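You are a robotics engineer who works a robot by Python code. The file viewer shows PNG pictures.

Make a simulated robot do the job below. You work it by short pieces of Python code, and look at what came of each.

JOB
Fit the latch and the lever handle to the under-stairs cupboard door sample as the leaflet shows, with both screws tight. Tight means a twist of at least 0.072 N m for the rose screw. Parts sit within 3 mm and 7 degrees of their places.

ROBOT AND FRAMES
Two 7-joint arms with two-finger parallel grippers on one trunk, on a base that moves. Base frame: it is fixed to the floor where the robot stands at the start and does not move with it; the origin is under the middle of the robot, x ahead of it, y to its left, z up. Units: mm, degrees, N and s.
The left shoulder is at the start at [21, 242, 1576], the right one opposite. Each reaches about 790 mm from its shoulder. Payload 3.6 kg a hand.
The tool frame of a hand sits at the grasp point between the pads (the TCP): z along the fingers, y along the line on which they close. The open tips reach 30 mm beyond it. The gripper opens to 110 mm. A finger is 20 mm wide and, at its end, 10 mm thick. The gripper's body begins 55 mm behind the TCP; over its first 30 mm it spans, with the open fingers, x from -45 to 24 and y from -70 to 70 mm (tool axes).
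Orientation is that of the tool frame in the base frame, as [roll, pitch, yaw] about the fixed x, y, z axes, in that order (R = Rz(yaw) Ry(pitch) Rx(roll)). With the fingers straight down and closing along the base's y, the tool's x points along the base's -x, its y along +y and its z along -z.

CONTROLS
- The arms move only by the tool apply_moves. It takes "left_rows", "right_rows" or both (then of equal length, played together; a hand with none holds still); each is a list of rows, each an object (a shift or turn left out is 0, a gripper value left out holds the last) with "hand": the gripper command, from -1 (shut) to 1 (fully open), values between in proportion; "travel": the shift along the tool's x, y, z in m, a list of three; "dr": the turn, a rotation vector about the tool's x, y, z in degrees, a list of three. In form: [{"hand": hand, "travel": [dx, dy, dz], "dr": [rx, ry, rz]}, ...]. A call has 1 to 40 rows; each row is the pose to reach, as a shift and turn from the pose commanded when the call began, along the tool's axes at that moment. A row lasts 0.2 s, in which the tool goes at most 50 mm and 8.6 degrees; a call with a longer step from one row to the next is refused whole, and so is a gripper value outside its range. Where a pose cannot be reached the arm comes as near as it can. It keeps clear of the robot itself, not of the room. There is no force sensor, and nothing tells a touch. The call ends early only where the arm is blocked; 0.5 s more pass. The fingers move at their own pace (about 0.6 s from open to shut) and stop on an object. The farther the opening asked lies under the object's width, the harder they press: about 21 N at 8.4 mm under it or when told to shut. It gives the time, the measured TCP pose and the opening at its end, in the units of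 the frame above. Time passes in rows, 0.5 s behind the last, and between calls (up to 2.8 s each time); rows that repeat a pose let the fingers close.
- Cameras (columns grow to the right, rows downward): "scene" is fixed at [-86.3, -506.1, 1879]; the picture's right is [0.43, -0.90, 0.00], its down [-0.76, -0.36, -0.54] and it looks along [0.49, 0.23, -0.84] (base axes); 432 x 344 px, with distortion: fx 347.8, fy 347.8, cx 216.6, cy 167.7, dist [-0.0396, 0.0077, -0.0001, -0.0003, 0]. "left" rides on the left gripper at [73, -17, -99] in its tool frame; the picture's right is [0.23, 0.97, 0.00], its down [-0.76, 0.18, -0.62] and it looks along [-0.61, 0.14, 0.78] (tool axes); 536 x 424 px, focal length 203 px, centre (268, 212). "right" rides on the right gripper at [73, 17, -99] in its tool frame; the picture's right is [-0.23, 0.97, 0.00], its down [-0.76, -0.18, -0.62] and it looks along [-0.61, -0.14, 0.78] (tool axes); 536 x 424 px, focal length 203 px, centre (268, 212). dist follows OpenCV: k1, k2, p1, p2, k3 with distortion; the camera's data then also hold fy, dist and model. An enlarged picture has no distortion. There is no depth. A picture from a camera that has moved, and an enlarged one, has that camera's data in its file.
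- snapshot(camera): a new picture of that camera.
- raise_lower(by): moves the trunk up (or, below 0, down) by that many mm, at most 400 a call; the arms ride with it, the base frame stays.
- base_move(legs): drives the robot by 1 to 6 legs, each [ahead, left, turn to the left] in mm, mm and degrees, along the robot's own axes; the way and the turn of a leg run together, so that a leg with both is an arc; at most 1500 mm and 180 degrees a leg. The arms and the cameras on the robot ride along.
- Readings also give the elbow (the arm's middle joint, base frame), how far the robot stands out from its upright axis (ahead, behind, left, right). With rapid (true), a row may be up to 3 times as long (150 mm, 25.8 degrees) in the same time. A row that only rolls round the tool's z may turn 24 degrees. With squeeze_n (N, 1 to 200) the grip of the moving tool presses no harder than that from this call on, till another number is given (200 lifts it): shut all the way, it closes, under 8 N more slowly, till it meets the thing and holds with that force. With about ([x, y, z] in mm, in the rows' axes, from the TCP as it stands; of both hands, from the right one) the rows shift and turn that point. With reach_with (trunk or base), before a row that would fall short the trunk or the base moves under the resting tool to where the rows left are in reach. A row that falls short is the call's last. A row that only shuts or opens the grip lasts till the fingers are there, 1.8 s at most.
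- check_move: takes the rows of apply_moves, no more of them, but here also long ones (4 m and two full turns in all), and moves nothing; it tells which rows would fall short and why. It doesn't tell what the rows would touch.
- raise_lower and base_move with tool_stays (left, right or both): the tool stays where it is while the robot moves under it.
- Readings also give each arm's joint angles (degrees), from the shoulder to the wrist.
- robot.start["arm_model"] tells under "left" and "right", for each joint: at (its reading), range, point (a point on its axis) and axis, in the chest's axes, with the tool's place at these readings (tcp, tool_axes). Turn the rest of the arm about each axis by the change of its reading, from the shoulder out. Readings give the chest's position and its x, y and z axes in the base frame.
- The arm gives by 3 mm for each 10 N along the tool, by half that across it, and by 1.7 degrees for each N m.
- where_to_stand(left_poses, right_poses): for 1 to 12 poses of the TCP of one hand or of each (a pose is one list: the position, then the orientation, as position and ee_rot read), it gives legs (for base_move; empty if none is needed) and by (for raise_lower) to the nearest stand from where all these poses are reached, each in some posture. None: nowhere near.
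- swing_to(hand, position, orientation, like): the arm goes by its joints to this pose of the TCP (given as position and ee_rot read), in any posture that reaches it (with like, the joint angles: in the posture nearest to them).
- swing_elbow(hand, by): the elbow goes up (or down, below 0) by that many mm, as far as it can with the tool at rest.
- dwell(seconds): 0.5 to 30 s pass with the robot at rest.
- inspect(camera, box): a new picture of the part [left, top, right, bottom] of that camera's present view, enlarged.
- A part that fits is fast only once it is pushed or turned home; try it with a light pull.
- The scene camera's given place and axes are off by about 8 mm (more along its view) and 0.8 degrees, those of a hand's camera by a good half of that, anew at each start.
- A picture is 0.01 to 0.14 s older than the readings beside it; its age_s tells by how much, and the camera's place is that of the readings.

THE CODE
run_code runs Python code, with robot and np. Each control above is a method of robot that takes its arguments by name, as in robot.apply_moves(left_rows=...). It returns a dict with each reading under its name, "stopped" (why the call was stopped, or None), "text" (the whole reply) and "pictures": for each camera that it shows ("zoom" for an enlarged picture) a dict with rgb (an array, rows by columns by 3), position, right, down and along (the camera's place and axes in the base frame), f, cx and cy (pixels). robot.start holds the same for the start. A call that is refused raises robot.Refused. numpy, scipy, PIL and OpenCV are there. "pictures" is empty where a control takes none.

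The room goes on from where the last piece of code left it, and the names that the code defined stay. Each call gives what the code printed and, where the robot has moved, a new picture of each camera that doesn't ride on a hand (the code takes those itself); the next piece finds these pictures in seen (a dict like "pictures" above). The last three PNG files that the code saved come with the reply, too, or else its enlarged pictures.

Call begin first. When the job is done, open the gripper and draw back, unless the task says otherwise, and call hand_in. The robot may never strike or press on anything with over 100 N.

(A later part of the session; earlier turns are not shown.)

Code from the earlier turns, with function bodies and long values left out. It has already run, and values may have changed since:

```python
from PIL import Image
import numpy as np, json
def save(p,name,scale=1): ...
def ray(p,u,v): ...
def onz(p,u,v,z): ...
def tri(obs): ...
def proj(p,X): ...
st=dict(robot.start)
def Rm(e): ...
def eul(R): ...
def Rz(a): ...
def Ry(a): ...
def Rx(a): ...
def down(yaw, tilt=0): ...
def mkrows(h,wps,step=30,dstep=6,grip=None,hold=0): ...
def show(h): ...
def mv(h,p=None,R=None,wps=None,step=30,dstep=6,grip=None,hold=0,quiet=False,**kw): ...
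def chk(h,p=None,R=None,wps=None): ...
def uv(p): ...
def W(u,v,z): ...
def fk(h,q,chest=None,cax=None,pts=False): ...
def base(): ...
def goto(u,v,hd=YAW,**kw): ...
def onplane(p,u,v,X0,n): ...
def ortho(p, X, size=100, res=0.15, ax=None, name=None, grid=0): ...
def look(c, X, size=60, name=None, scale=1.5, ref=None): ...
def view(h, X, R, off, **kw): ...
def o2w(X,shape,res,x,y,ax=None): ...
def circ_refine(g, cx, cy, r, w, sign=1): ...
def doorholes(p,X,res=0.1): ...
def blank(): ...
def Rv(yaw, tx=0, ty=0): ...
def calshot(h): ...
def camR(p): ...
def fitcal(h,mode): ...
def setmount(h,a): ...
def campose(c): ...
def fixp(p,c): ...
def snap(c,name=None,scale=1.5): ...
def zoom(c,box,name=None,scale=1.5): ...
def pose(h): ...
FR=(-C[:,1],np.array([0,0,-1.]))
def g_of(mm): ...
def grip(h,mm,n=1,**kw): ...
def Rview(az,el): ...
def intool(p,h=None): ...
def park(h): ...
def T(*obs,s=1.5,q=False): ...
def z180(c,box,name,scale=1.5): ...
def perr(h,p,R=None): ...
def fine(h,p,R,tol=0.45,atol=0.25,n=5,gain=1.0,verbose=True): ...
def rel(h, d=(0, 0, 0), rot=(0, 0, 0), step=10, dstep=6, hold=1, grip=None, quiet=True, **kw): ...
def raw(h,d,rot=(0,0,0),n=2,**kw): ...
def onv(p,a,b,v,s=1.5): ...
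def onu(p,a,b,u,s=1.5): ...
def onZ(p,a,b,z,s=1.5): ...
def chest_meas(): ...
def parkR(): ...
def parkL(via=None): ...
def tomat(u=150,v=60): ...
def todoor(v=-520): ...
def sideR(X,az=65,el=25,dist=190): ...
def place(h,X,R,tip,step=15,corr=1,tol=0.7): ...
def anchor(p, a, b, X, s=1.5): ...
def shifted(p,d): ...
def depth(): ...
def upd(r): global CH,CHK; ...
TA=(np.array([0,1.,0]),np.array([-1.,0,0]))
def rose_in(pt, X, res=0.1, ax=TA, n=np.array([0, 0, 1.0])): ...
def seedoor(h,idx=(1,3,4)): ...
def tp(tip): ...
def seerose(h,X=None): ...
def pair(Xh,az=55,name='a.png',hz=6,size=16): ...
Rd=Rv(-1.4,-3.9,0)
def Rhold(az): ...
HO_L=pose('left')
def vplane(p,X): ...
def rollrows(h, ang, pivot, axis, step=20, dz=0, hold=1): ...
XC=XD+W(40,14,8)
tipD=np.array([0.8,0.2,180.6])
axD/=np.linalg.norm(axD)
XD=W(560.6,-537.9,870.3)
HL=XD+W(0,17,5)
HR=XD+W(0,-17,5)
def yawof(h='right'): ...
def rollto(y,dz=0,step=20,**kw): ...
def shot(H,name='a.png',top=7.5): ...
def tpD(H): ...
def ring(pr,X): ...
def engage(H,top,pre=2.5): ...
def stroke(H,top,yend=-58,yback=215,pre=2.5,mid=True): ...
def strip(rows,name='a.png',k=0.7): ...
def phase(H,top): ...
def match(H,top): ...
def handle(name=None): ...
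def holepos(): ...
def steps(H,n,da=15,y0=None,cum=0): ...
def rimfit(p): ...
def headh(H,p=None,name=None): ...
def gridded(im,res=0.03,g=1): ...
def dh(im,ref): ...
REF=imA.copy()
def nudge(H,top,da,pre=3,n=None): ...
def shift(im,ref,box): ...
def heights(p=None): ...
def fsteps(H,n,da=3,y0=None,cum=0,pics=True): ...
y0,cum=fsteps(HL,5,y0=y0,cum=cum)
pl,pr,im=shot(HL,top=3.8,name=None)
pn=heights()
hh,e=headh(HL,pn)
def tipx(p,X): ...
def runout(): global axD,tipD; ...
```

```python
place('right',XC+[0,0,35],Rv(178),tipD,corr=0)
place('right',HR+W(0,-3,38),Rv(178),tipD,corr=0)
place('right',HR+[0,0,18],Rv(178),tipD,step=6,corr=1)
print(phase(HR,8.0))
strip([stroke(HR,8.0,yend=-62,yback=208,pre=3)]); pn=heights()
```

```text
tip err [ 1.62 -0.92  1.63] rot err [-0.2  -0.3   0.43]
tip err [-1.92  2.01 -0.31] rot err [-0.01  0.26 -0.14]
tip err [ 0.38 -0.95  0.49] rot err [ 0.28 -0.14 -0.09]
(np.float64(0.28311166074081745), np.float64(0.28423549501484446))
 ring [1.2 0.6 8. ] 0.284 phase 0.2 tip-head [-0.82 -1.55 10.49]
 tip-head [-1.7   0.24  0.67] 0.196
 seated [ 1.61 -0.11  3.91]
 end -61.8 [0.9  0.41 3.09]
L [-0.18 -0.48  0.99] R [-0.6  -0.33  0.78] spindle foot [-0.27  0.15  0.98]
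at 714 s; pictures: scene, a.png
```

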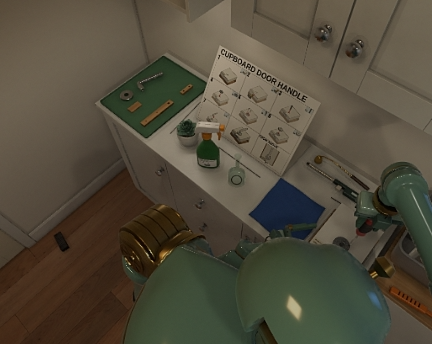

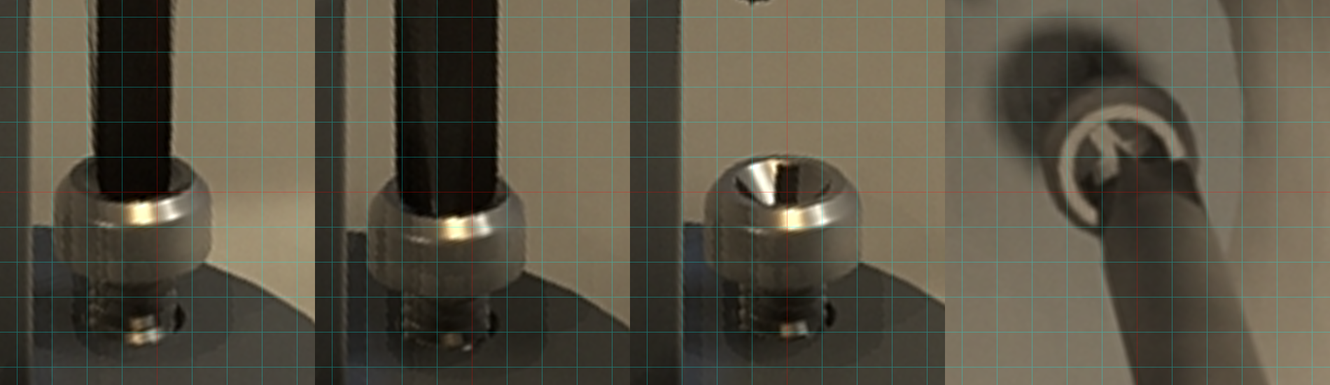

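```python
rows=[]
for top in (7.4,6.8,6.2):
    rows.append(stroke(HR,top,yend=-62,yback=208,pre=3)); hh,e=headh(HR); print('top above plate',4.2+dh(hh,REF)[0],dh(hh,REF))
strip(rows,k=0.6)
```

```text
ring [1.5 1.  7.4] 0.186 phase 30.3 tip-head [ 1.58 -0.4  10.12]
 tip-head [-1.09 -0.64  1.3 ] 0.146
 seated [1.81 0.36 4.28]
 end -61.8 [0.91 0.67 3.33]
top above plate 7.17 (2.9699999999999998, -0.03, 0.85)
 ring [1.2 0.8 6.8] 0.217 phase 34.7 tip-head [-0.68  0.7   6.71]
 tip-head [0.42 0.3  1.98] 0.139
 seated [1.65 0.59 3.44]
 end -61.8 [1.87 0.55 1.6 ]
top above plate 6.51 (2.31, 0.15, 0.85)
 ring [0.7 0.7 6.2] 0.211 phase 35.9 tip-head [0.58 0.39 7.97]
 tip-head [-0.51 -0.64  1.14] 0.139
 seated [1.78 0.85 3.08]
 end -61.9 [1.53 1.1  2.33]
top above plate 5.91 (1.71, -0.06, 0.86)
at 745 s; pictures: scene, a.png
```

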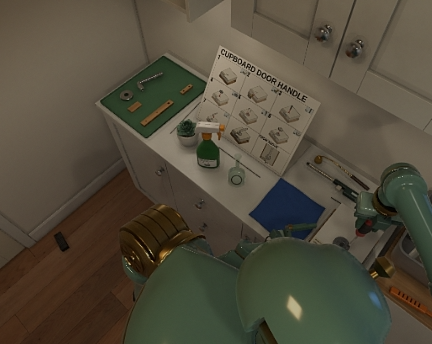

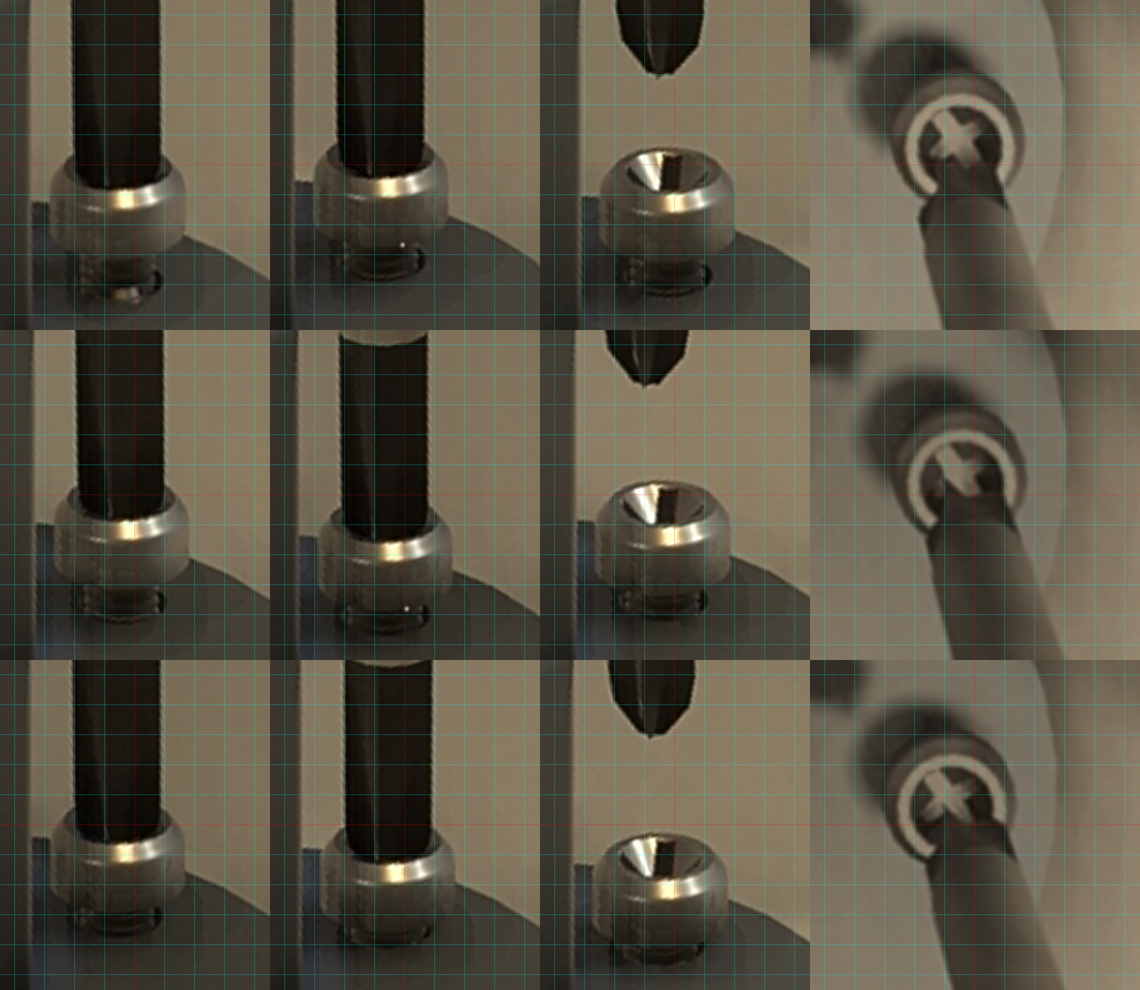

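```python
rows=[]
for top in (5.6,5.0,4.5):
    rows.append(stroke(HR,top,yend=-62,yback=208,pre=3)); hh,e=headh(HR); h_=4.2+dh(hh,REF)[0]; print('top above plate',h_,dh(hh,REF))
    if h_<4.6: break
strip(rows,k=0.6)
```

```text
ring [0.8 1.3 5.6] 0.209 phase 31.6 tip-head [ 0.59 -0.06  7.32]
 tip-head [-1.4  -0.5   1.51] 0.168
 seated [1.67 0.01 1.24]
 end -62.3 [1.9  0.75 0.41]
top above plate 5.220000000000001 (1.02, 0.18, 0.88)
 ring [0.3 0.6 5. ] 0.215 phase 32.8 tip-head [0.21 0.18 7.62]
 tip-head [-0.4  -0.77  1.76] 0.157
 seated [1.43 0.08 1.95]
 end -62.5 [ 1.69 -0.49  1.41]
top above plate 4.7700000000000005 (0.57, -0.18, 0.89)
 ring [1.7 1.4 4.5] 0.188 phase 28.5 tip-head [ 0.36 -0.96  5.83]
 tip-head [-0.21  0.09  0.96] 0.142
 seated [0.92 0.67 1.54]
 end -61.9 [0.71 0.51 1.36]
top above plate 4.32 (0.12, 0.06, 0.9)
at 776 s; pictures: scene, a.png
```

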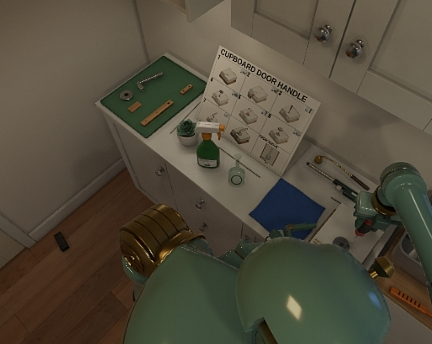

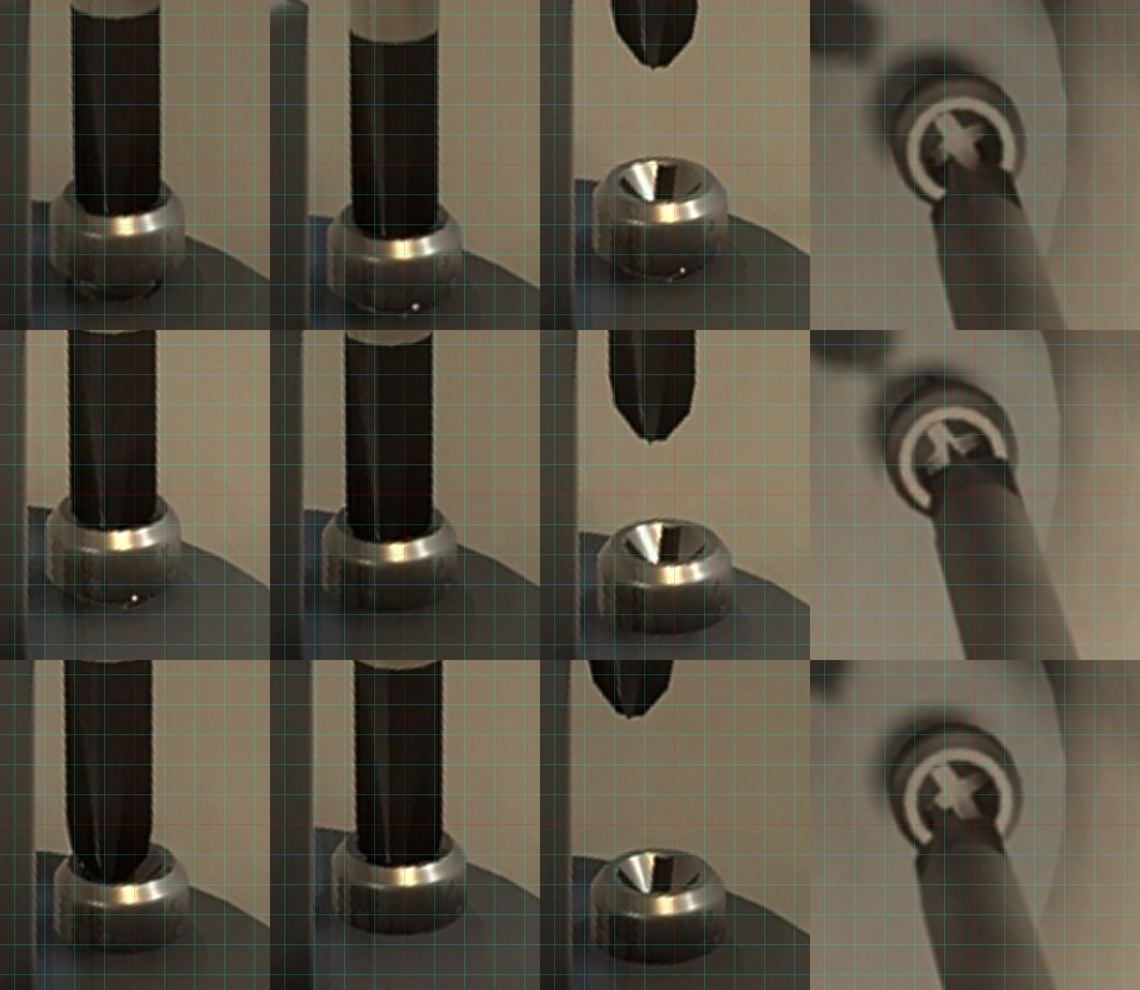

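```python
def lagnow(y0,cum):
    yr=np.degrees(np.arctan2(*uv(-Rm(st['right_ee_rot'])[:,0])[[1,0]])); l2=(yr-(y0-cum)+180)%360-180
    return (yawof()-(y0-cum)+l2)/2
def tighten(H,y0,cum,L,nmax=70,da=4):
    for i in range(nmax):
        if yawof()-da<-64: print('end of stroke'); break
        upd(robot.apply_moves(right_rows=rollrows('right',da,tipD,axD,step=4,dz=0.8*da/360))); cum+=da
        l=lagnow(y0,cum); b=np.median(L[-8:]) if L else l; L.append(l)
        print('%d:%.2f/%.1f'%(cum,l,st['right_opening']),end=' ')
        if len(L)>3 and l-b>0.5: print('\nload',l-b); break
    return cum
rollto(216); rollto(209)
engage(HR,4.2,pre=5)
y0=yawof(); L=[]; cum=tighten(HR,y0,0,L)
print(holepos(),tpD(HR)); shot(HR,top=4);
```

```text
ring [0.9 0.2 4.2] 0.238 phase 33.8 tip-head [-0.61  0.35  9.24]
 tip-head [1.15 0.76 2.05] 0.169
 seated [1.23 1.24 0.34]
4:-0.11/31.8 8:0.19/31.8 12:0.12/31.8 16:-0.03/31.8 20:0.18/31.8 24:0.05/31.8 28:0.02/31.8 32:0.26/31.8 36:0.03/31.8 40:0.30/31.8 44:0.43/31.8 48:0.24/31.8 52:0.13/31.8 56:-0.00/31.8 60:0.09/31.8 64:0.12/31.8 68:0.35/31.8 72:0.21/31.8 76:0.01/31.8 80:0.04/31.8 84:0.11/31.8 88:0.23/31.8 92:0.20/31.8 96:0.37/31.8 100:0.26/31.8 104:0.35/31.8 108:0.68/31.8 112:0.58/31.8 116:0.40/31.8 120:0.46/31.8 124:0.40/31.8 128:0.55/31.8 132:0.24/31.8 136:0.76/31.8 140:0.44/31.8 144:0.66/31.8 148:0.69/31.8 152:0.32/31.8 156:0.87/31.8 160:0.41/31.8 164:0.87/31.8 168:0.36/31.8 172:0.82/31.8 176:0.47/31.8 180:0.56/31.8 184:0.96/31.8 188:0.55/31.8 192:0.53/31.8 196:0.75/31.8 200:0.74/31.8 204:0.71/31.8 208:0.65/31.8 212:0.70/31.8 216:0.78/31.8 220:0.58/31.8 224:0.68/31.8 228:1.00/31.8 232:0.18/31.8 236:0.95/31.8 240:0.56/31.8 244:0.87/31.8 248:0.72/31.8 252:0.92/31.8 256:0.83/31.8 260:0.81/31.8 264:1.28/31.8 268:0.74/31.8 272:1.12/31.8 end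 of stroke
[ 0.58 -0.18  4.95] [ 2.48  1.19 -0.36]
at 822 s; pictures: scene, a.png
```

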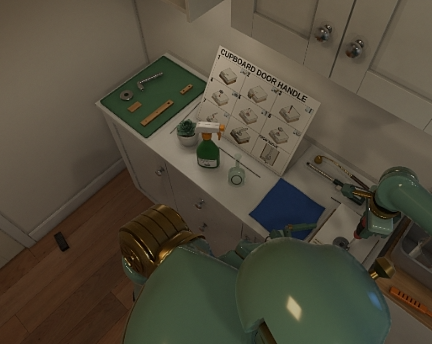

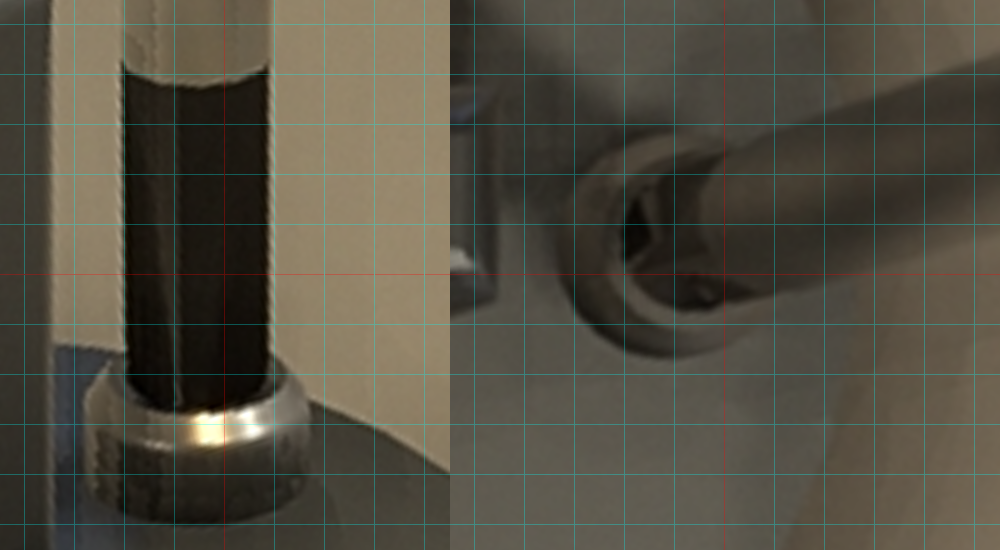

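```python
raw('right',(0,0,9)); print('lag after unloading',lagnow(y0,cum))
raw('right',(0,0,14)); print('lag',lagnow(y0,cum),st['right_opening'],'yaw',yawof())
rollto(207,step=22); print(holepos())
pl,pr,im=shot(HR,top=3.9,name=None); print(yawof(),phase(HR,3.9))
pn=heights(); hh,e=headh(HR,pn); print(4.2+dh(hh,REF)[0],dh(hh,REF)); hl,e=headh(HL,pn); print(dh(hl,REF))
Image.fromarray(np.hstack([im[:466,450:],gridded(hh),gridded(hl)])).save('b.png')
```

```text
lag after unloading 0.09850518562548416
lag 0.1396457191610878 31.8 yaw -63.02348061029035
[-0.   -0.32  5.6 ]
206.71231398972145 (np.float64(36.01128477670867), np.float64(0.28408191309176395))
L [-0.03 -0.84  0.99] R [-4.29 -0.33  0.75] spindle foot [-0.21  0.12  0.98]
4.05 (-0.15, 0.06, 0.9)
(0.0, -0.84, 0.99)
at 828 s; pictures: scene, b.png
```

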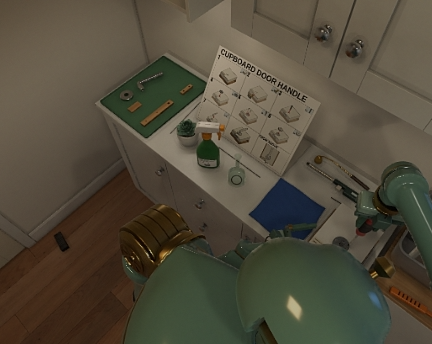

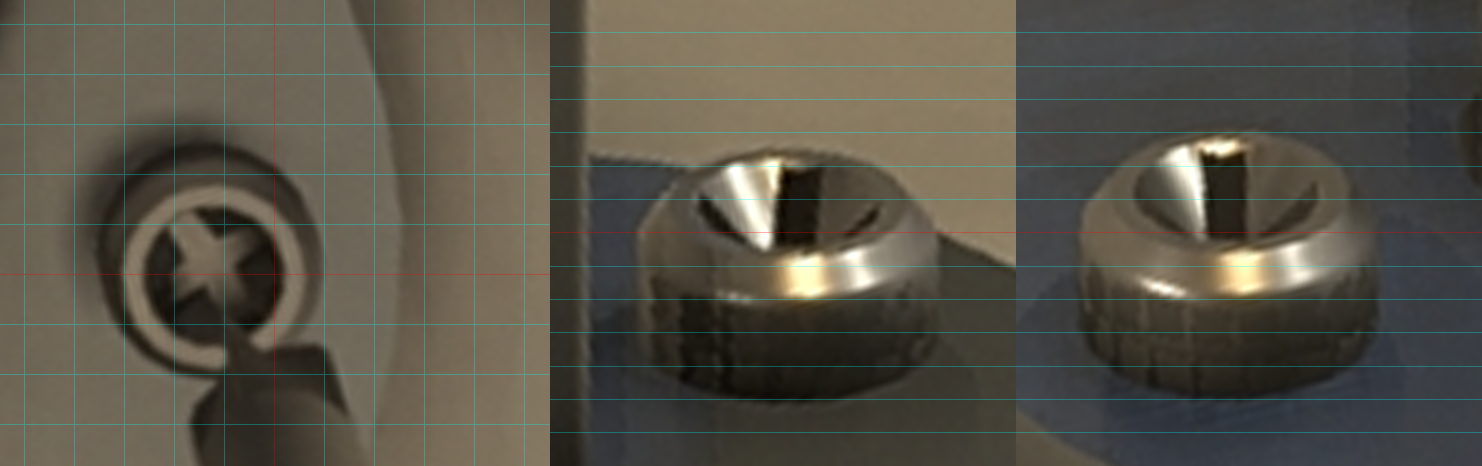

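```python
save(pn,'c.png',1.5)
place('right',HR+[0,0,45],Rv(207),tipD,corr=0)
place('right',XD+W(-62,-22,50),Rv(185),tipD,corr=0)
p=look('right',XD+[0,0,5],60); ortho(p,XD+[0,0,7],64,0.08,name='a.png',grid=5)
p2=look('right',XD+W(-25,0,0),120); ortho(p2,XD+W(-20,0,0),120,0.15,name='b.png',grid=10);
```

```text
tip err [ 0.31 -2.35 -0.64] rot err [-0.2   0.19  0.16]
tip err [ 0.29  1.94 -0.41] rot err [-0.01 -0.29 -0.05]
at 830 s; pictures: scene, c.png, a.png, b.png
```

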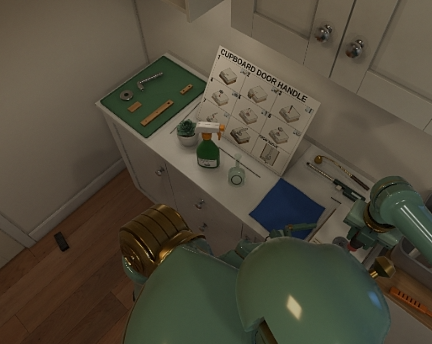

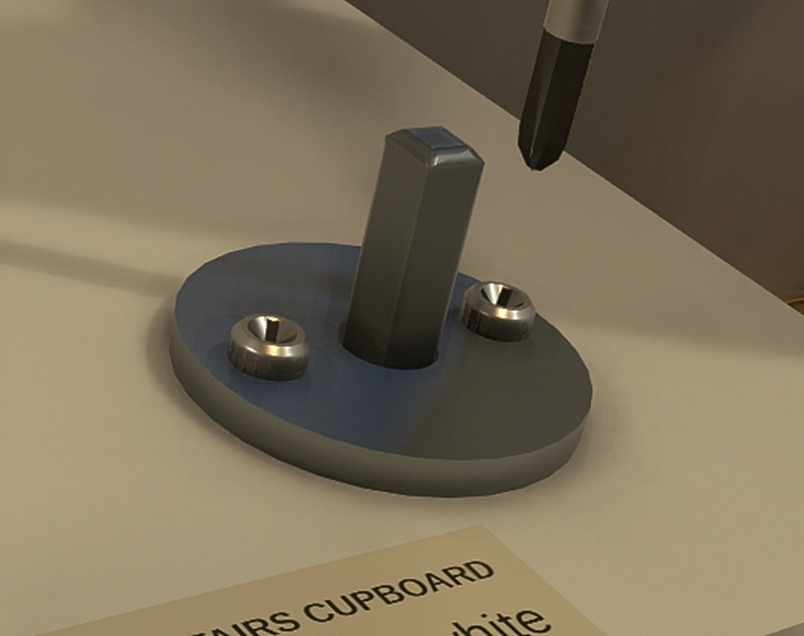

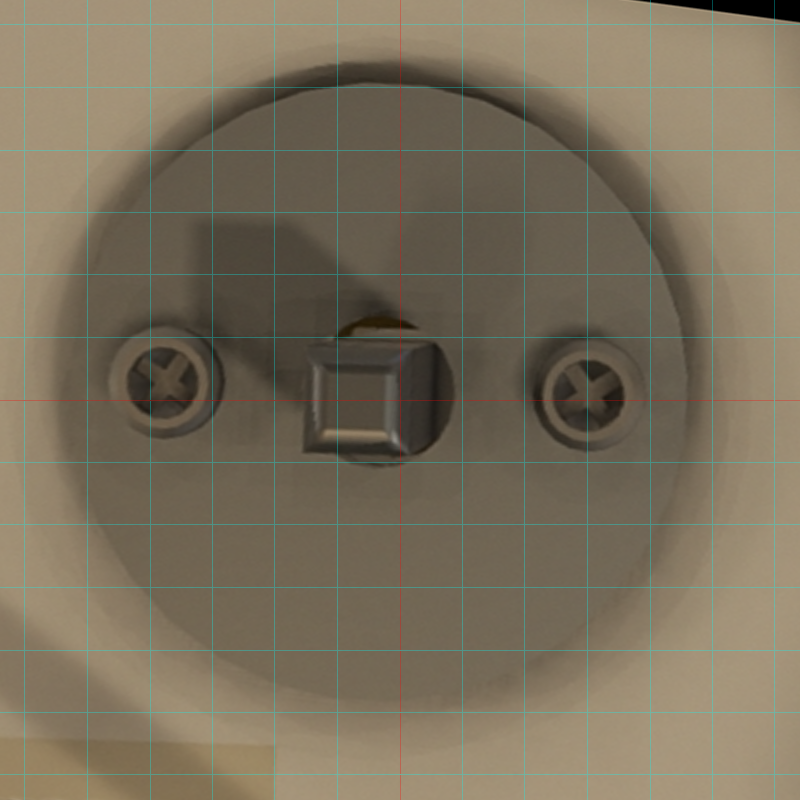

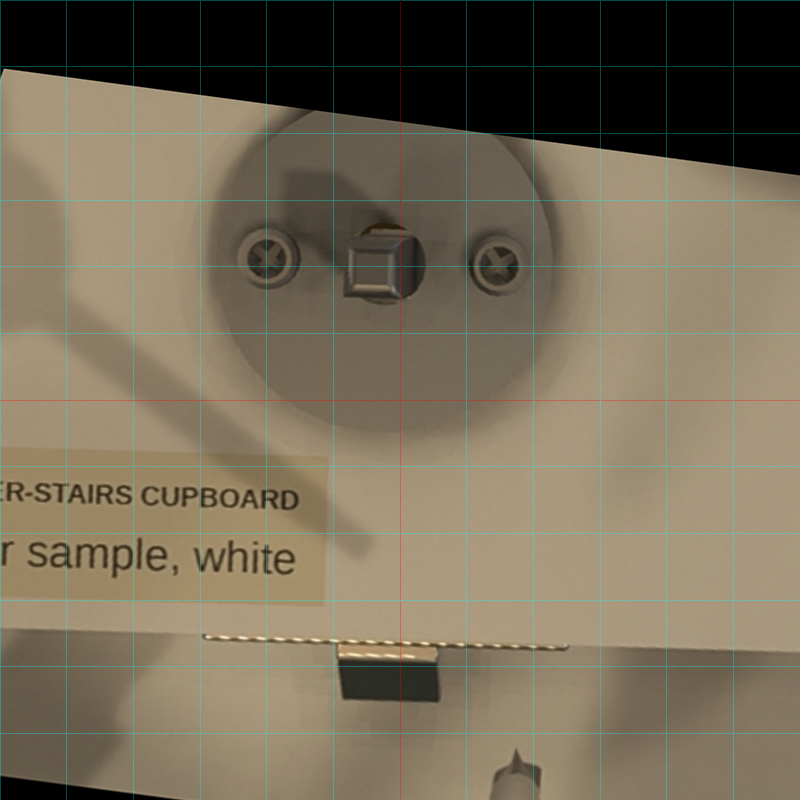

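```python
tL,RL=HO_L
mv('left',W(430,-410,930),Rhold(-45),step=15,quiet=True)
mv('left',tL-RL@np.array([0,0,80.]),RL,step=15,grip=g_of(55),hold=1)
Xtip=tL+RL@np.array([-120.9,0,26.5])
place('right',Xtip+[0,0,25],Rv(133),tipD,corr=0)
place('right',Xtip,Rv(133),tipD,corr=2,step=8)
t,R=pose('left'); p=snap('left','a.png')
tr,Rr2=pose('right'); print(R.T@(tr+Rr2@(axD*58.7)-t))
```

```text
left t=834 [297.1, -531.5, 1016.8] [152.6, -89.9, -39.3] open 55.0 J [-15.8, 36.9, -24.8, 124.8, -68.0, 11.8, -96.0] elb [52.9, -122.0, 1048.3]
tip err [ 1.83 -0.93  0.06] rot err [ 0.07 -0.33  0.09]
tip err [-0.17  1.13  0.51] rot err [ 0.11  0.33 -0.1 ]
[  0.55  -2.46 104.3 ]
at 839 s; pictures: scene, a.png
```

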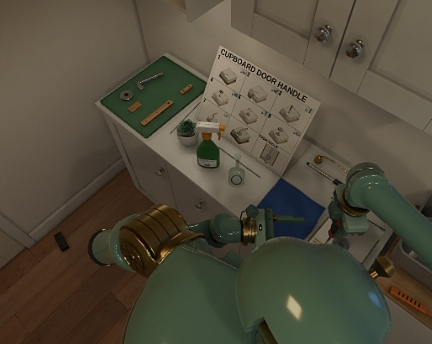

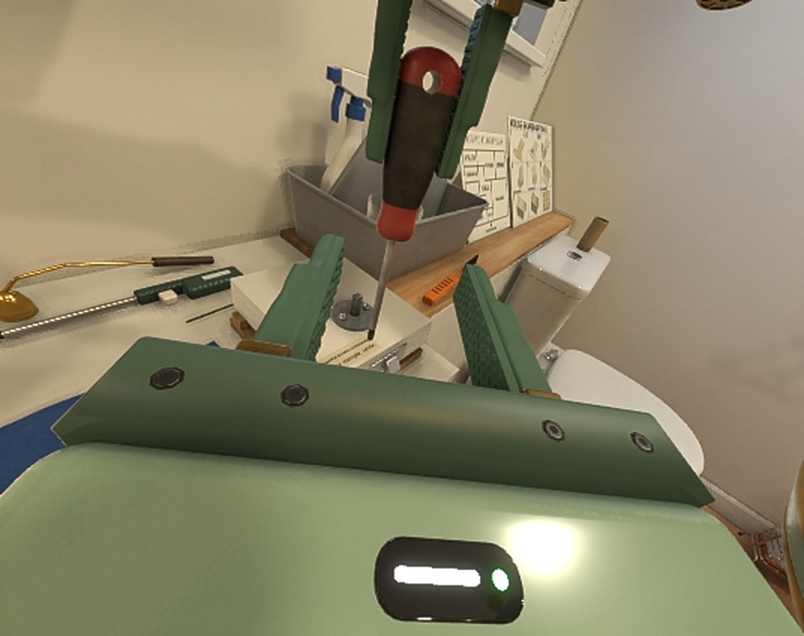

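```python
tr,Rr2=pose('right'); Xn=tr+Rr2@(axD*58.7)
place('left',Xn,RL,np.array([0,0,26.3]),step=12,corr=2)
t,R=pose('left'); p=look('left',t+R@[0,0,26],50)
a=ortho(intool(p),np.array([0,0,24.5]),(70,50),0.1,ax=TA,grid=5)
pr=look('right',Xn,60,'b.png')
Image.fromarray(a).save('a.png')
tr,Rr2=pose('right'); print(R.T@(tr+Rr2@(axD*58.7)-t))
```

```text
tip err [-0.69  0.59 -0.54] rot err [-0.22 -0.23  0.2 ]
[ 0.61 -0.19 27.27]
at 840 s; pictures: scene, b.png, a.png
```

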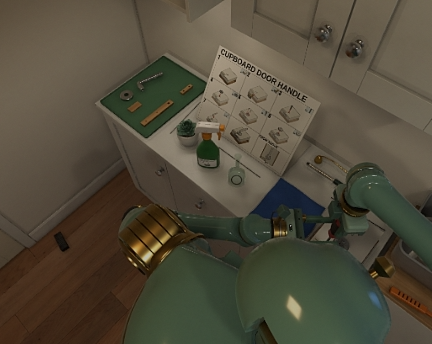

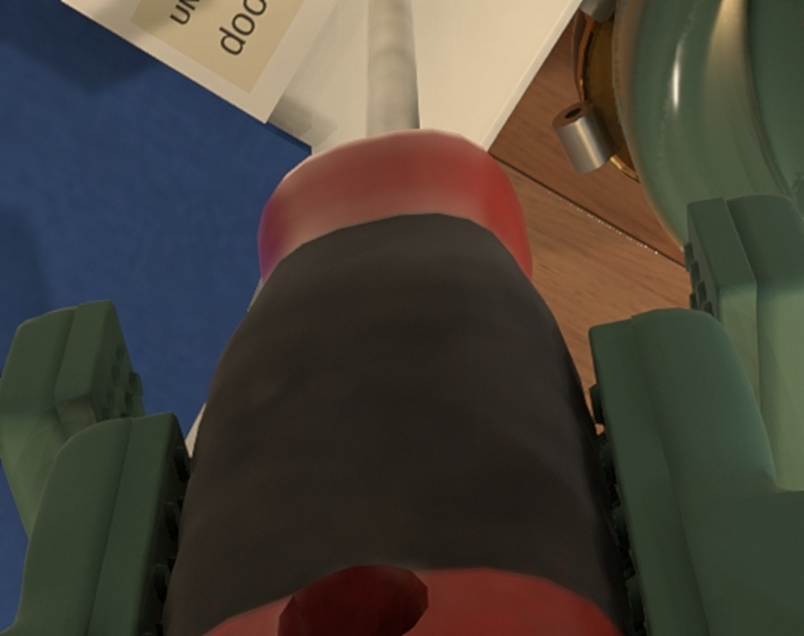

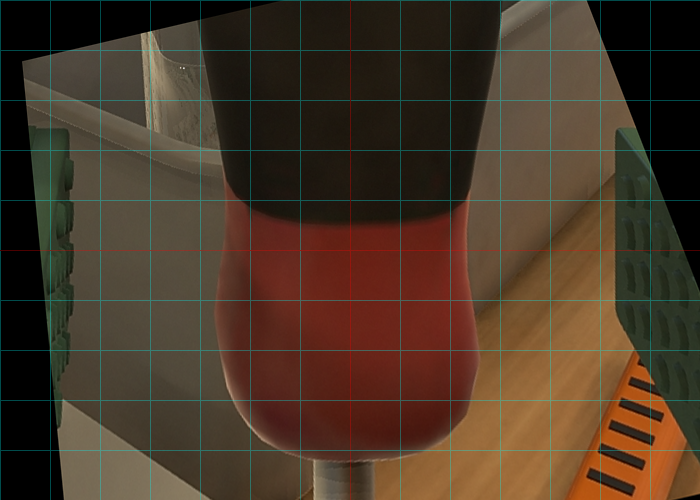

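```python
t,R=pose('left'); tr,Rr2=pose('right'); Xn=tr+Rr2@(axD*58.7)
c=[onplane(pr,a/1.5,b/1.5,t+R@[9.7,0,0],R[:,0]) for a,b in [(110,300),(690,203)]]
print([R.T@(x-Xn) for x in c])
upd(robot.apply_moves(left_rows=[{'travel':[0,0,0.0025]}]*2))
t,R=pose('left'); pr=look('right',Xn,60,'b.png'); p=look('left',t+R@[0,0,26],50)
ortho(intool(p),np.array([0,0,24.5]),(70,50),0.1,ax=TA,grid=5,name='a.png');
```

```text
[array([  9.09, -24.42,  10.4 ]), array([ 9.09, 26.17, 10.54])]
at 841 s; pictures: scene, b.png, a.png
```

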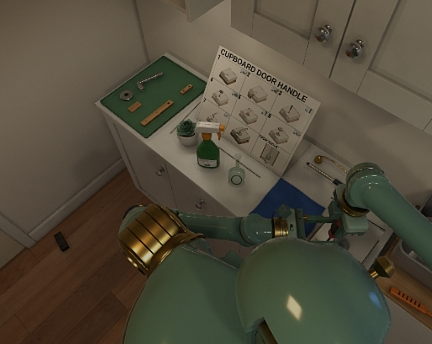

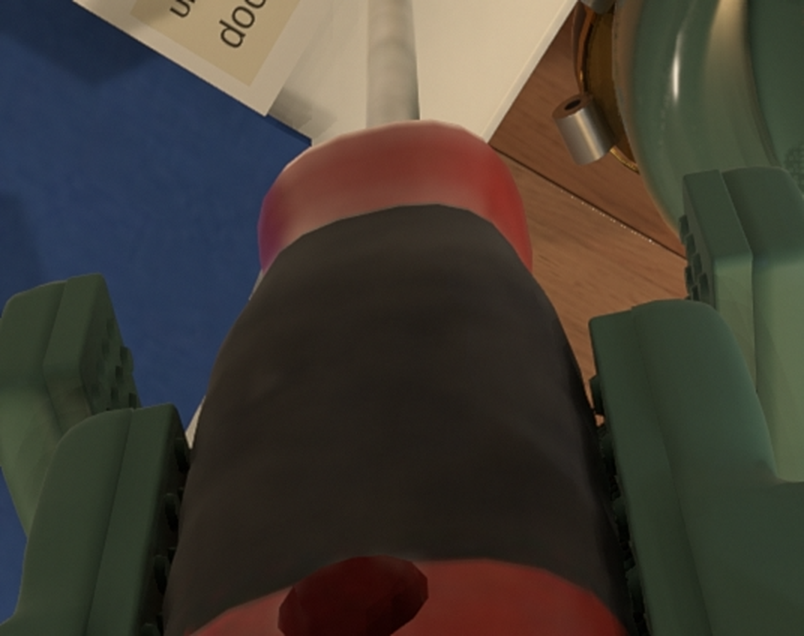

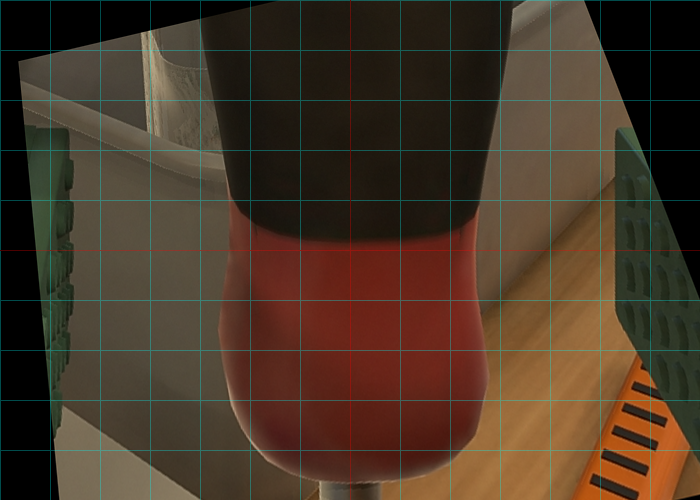

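```python
grip('left',33); grip('left',0)
grip('right',60)
rel('right',(0,0,75),step=15)
mv('right',wps=[(W(470,-660,1130),Rv(90)),(W(420,-840,1040),Rv(0))],quiet=True,grip=1)
p=snap('left','a.png')
t,R=pose('left'); p=look('left',t+R@[0,0,26],50)
ortho(intool(p),np.array([0,0,24.5]),(70,50),0.1,ax=TA,grid=5,name='b.png');
```

```text
left opening 33.4
left opening 26.1
right opening 59.7
at 849 s; pictures: scene, a.png, b.png
```

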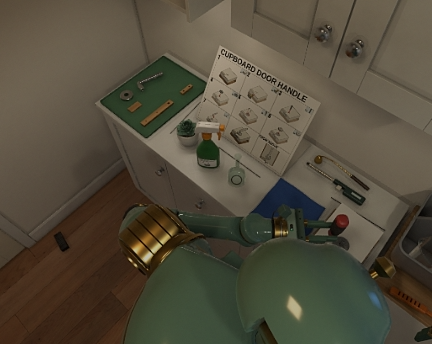

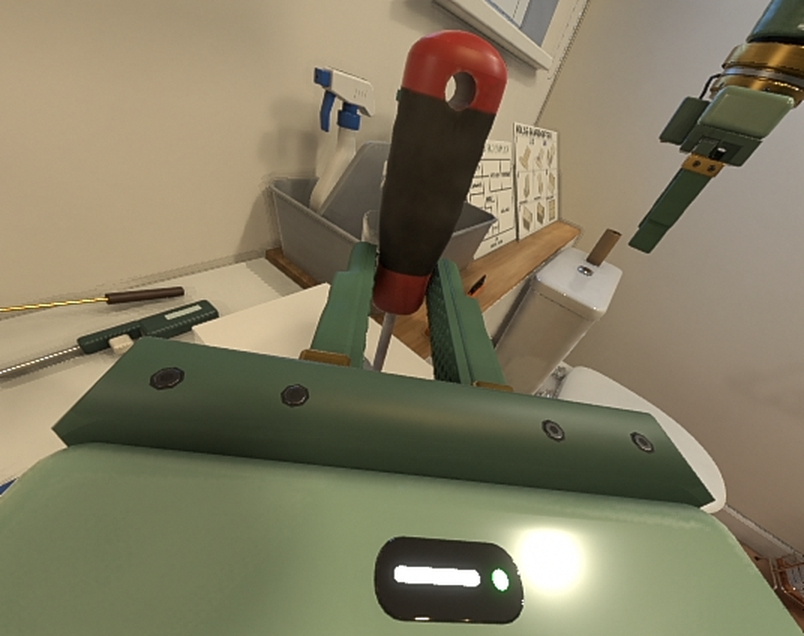

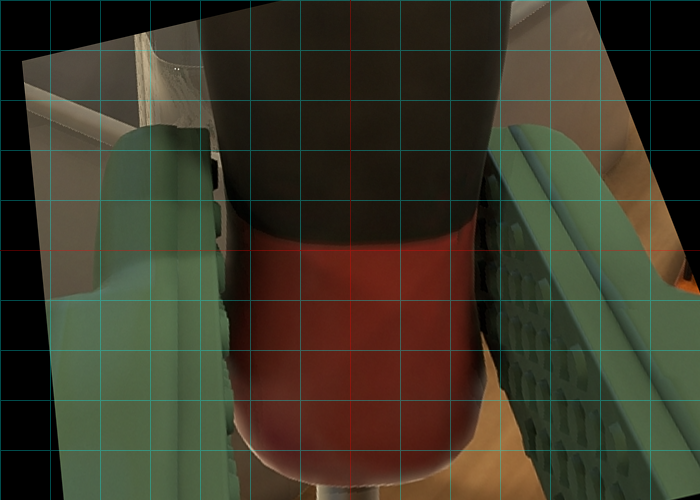

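```python
w=[(W(485,-475,1030),RL),(W(460,-400,1040),Rv(-150)),(W(400,-220,1040),Rv(-90))]
r=chk('left',wps=w)
if 'every row' in r['text']:
    mv('left',wps=w,step=20,dstep=5)
    print(uv(st['left_elbow']),st['stands out'])
```

```text
every row is in reach
left t=857 [316.4, -327.5, 1038.7] [-179.9, -0.2, 73.0] open 25.6 J [40.6, 74.7, -48.8, 137.7, 110.5, -112.3, 6.1] elb [219.0, -53.4, 1227.3]
[ 225.04   12.96 1227.3 ] [387.0, 299.0, 608.0, 600.0]
at 857 s; pictures: scene
```

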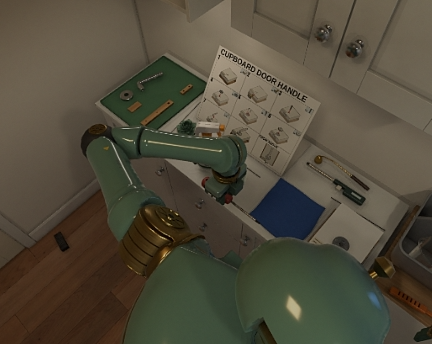

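```python
tomat(u=150)
mv('left',wps=[(W(490,370,1020),Rv(-60)),(W(560,320,980),Rv(-15)),(W(593,268.5,900),Rd)],step=20,dstep=5,hold=1)
p=snap('left','a.png')
t,R=pose('left'); p=look('left',W(582,300,812),70); ortho(p,W(582,295,812.4),70,0.1,name='b.png',grid=5);
```

```text
base [103.27  56.25 -17.2 ] stands out [388.0, 299.0, 607.0, 601.0]
base [147.    56.86 -16.8 ] stands out [388.0, 295.0, 607.0, 600.0]
left t=868 [645.1, 83.7, 899.8] [-179.8, -3.8, 161.2] open 25.6 J [48.1, 35.8, -62.4, 90.7, 92.8, -109.9, 80.3] elb [507.3, 326.4, 1118.5]
at 868 s; pictures: scene, a.png, b.png
```

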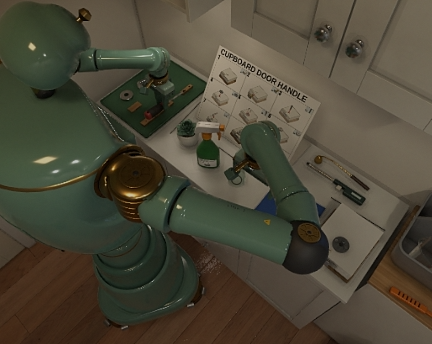

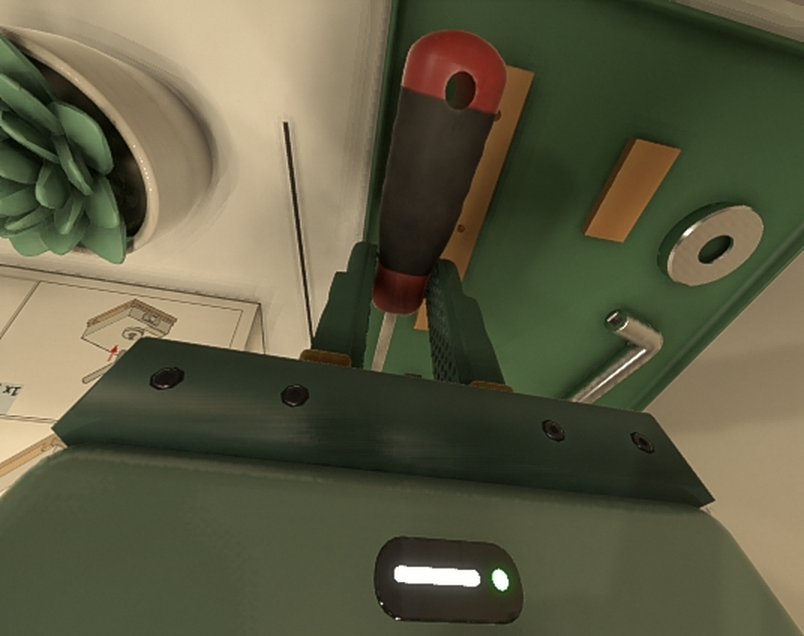

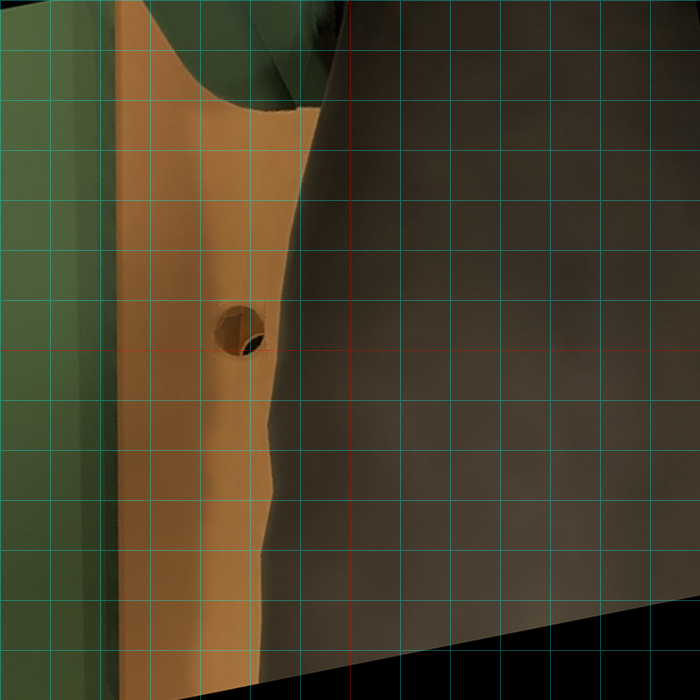

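```python
P=W(595.0,267.6,843.0)
place('left',P+[0,0,12],Rd,np.zeros(3),step=10,corr=1)
place('left',P,Rd,np.zeros(3),step=3,corr=0)
raw('left',(0,0,-1)); print(uv(pose('left')[0]))
grip('left',31); 
rel('left',(0,0,8),step=3); grip('left',40); rel('left',(0,0,70),step=15)
snap('left','a.png');
```

```text
tip err [0.8  0.83 0.67] rot err [-0.07 -0.08  0.24]
tip err [-0.13  0.52  2.16] rot err [-0.05  0.14  0.08]
[595.5  267.89 844.49]
left opening 31.5
left opening 40.0
at 875 s; pictures: scene, a.png
```

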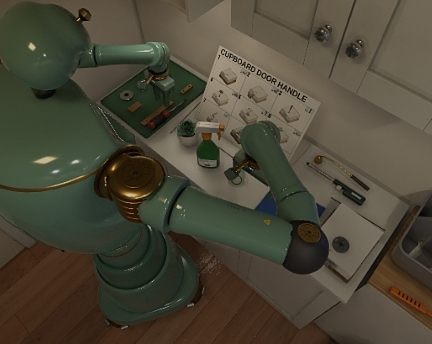

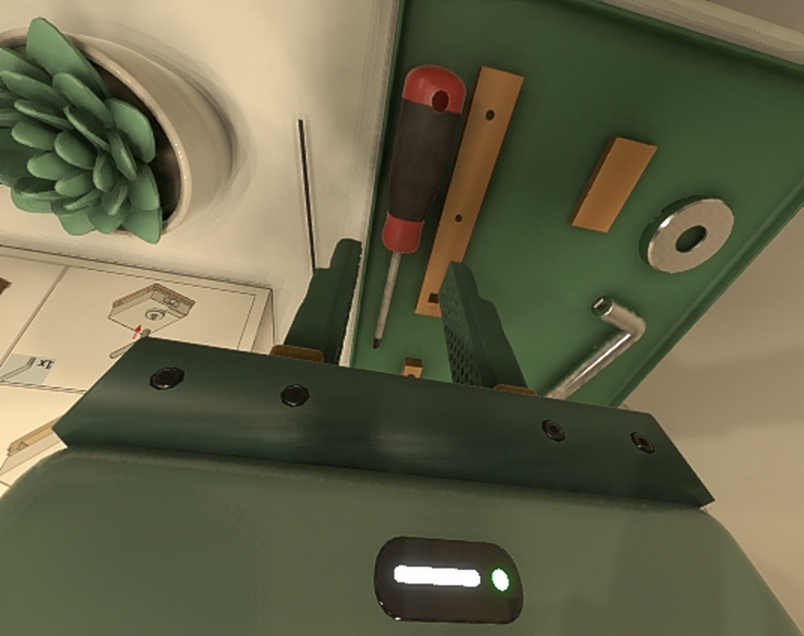

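```python
XK=W(563,473,813)
grip('left',80)
view('left',XK,Rv(0),[55,-10,85],hold=1)
pk1=look('left',XK,80,'a.png')
view('left',XK,Rv(0,50,0),[-15,0,80],hold=1)
pk2=look('left',XK,80,'b.png'); snap('left','c.png');
```

```text
left opening 79.7
left t=878 [729.7, 285.4, 897.1] [179.9, -0.1, 162.9] open 79.7 J [43.5, 53.4, -51.4, 76.5, 92.9, -95.0, 44.2] elb [480.0, 415.4, 1154.0]
left t=880 [607.7, 305.8, 849.8] [-179.9, 50.0, 163.3] open 79.7 J [-25.6, 61.1, -19.1, 108.0, -16.1, -29.2, 91.5] elb [300.6, 503.1, 1146.6]
at 880 s; pictures: scene, a.png, b.png, c.png
```

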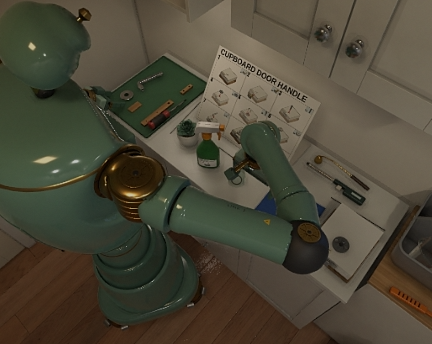

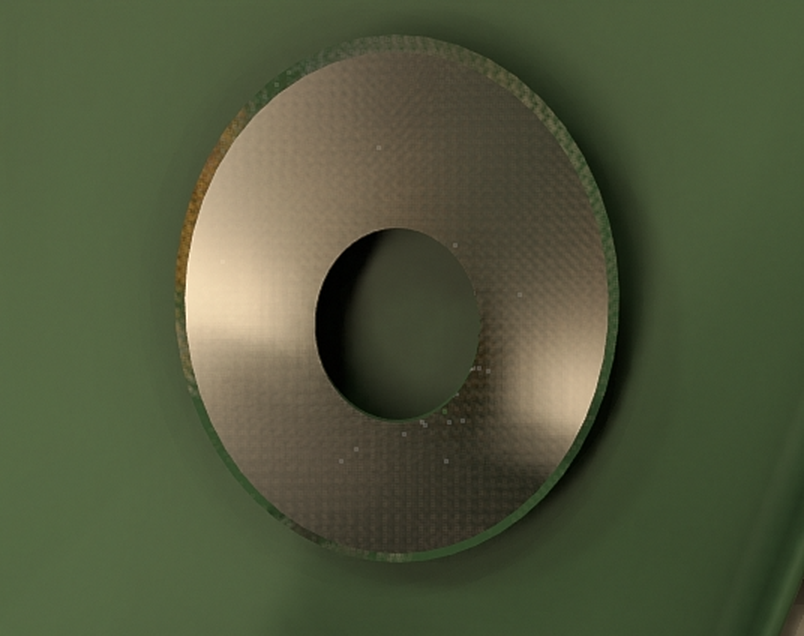

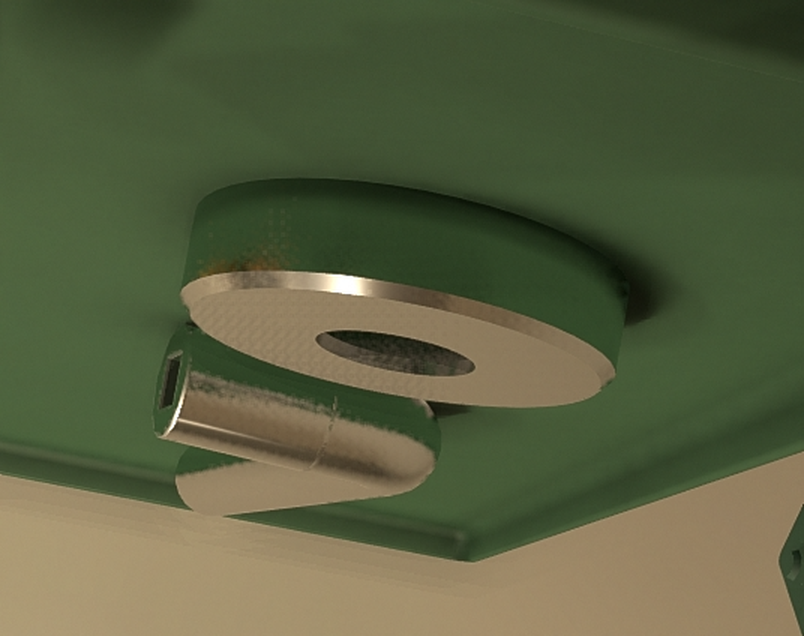

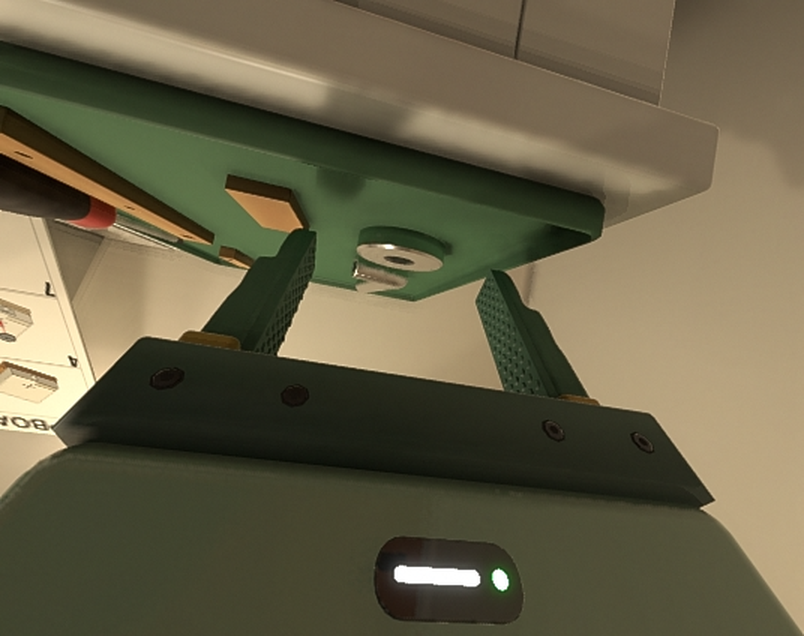

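```python
kc=T((pk1,398,325),(pk2,395,353))
im=ortho(pk1,kc,70,0.1); g=im.astype(float); g=g[...,0]-g[...,1]
x,y,r,e=circ_refine(g,349.5,349.5,100,20,sign=0); kc=o2w(kc,im.shape,0.1,x,y); print(uv(kc),'hole r',r*0.1,e)
ortho(pk1,kc,70,0.1,name='a.png',grid=5)
ortho(pk2,kc+[0,0,-5],(70,30),0.08,ax=FR,name='b.png',grid=5)
mv('left',wps=[(W(520,470,900),Rv(0,20,0)),(kc+[0,0,60],Rv(0))],grip=g_of(72),quiet=True)
tipK=np.array([0,0,20.5])
place('left',kc+[0,0,14],Rv(0),tipK,corr=1)
```

```text
[563.57 472.77 817.07] [0.16, 0.16]
[564.1  472.7  817.07] hole r 10.19834039094611 0.4073746691802853
tip err [0.45 0.42 0.51] rot err [ 0.07  0.02 -0.03]
at 884 s; pictures: scene, a.png, b.png
```

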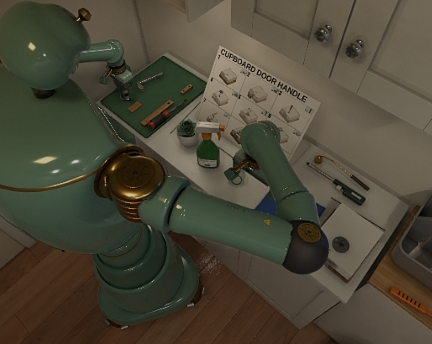

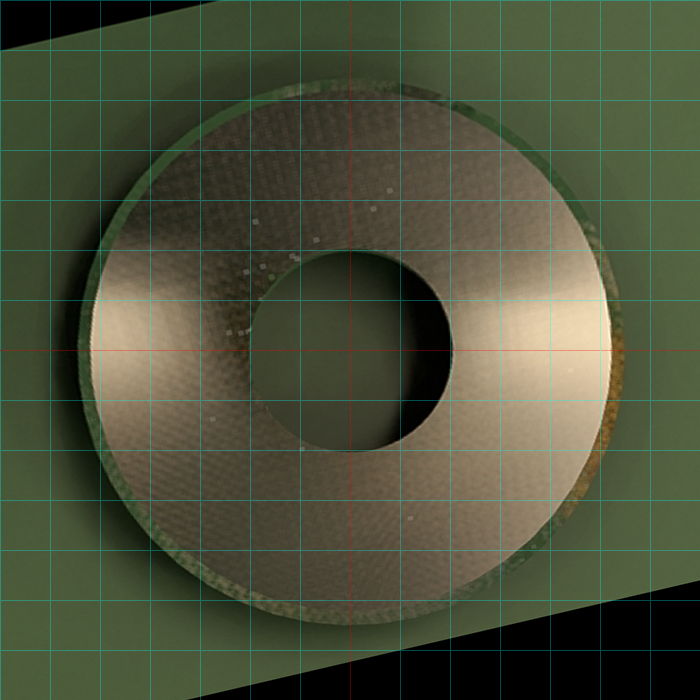

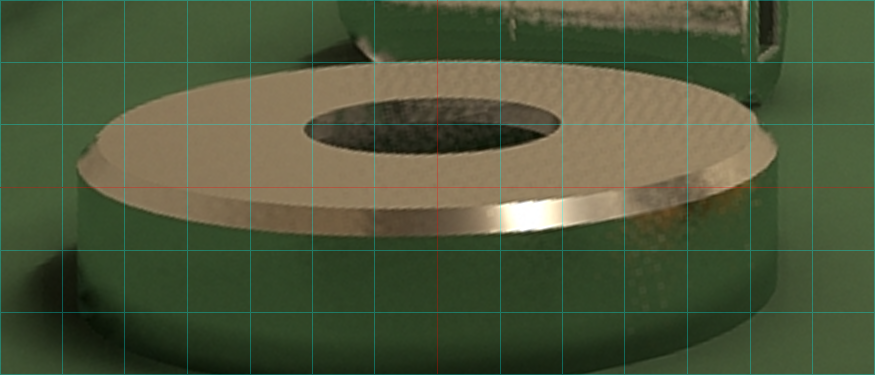

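```python
place('left',kc,Rv(0),tipK,step=4,corr=1)
grip('left',61); grip('left',0)
rel('left',(0,0,10),step=3); rel('left',(0,0,60),step=15)
t,R=pose('left'); p=look('left',t+R@tipK,75); im=ortho(intool(p),tipK,70,0.1,ax=TA,name='a.png',grid=5)
```

```text
tip err [ 0.02  0.72 -0.14] rot err [0.09 0.02 0.08]
left opening 60.9
left opening 54.1
at 891 s; pictures: scene, a.png
```

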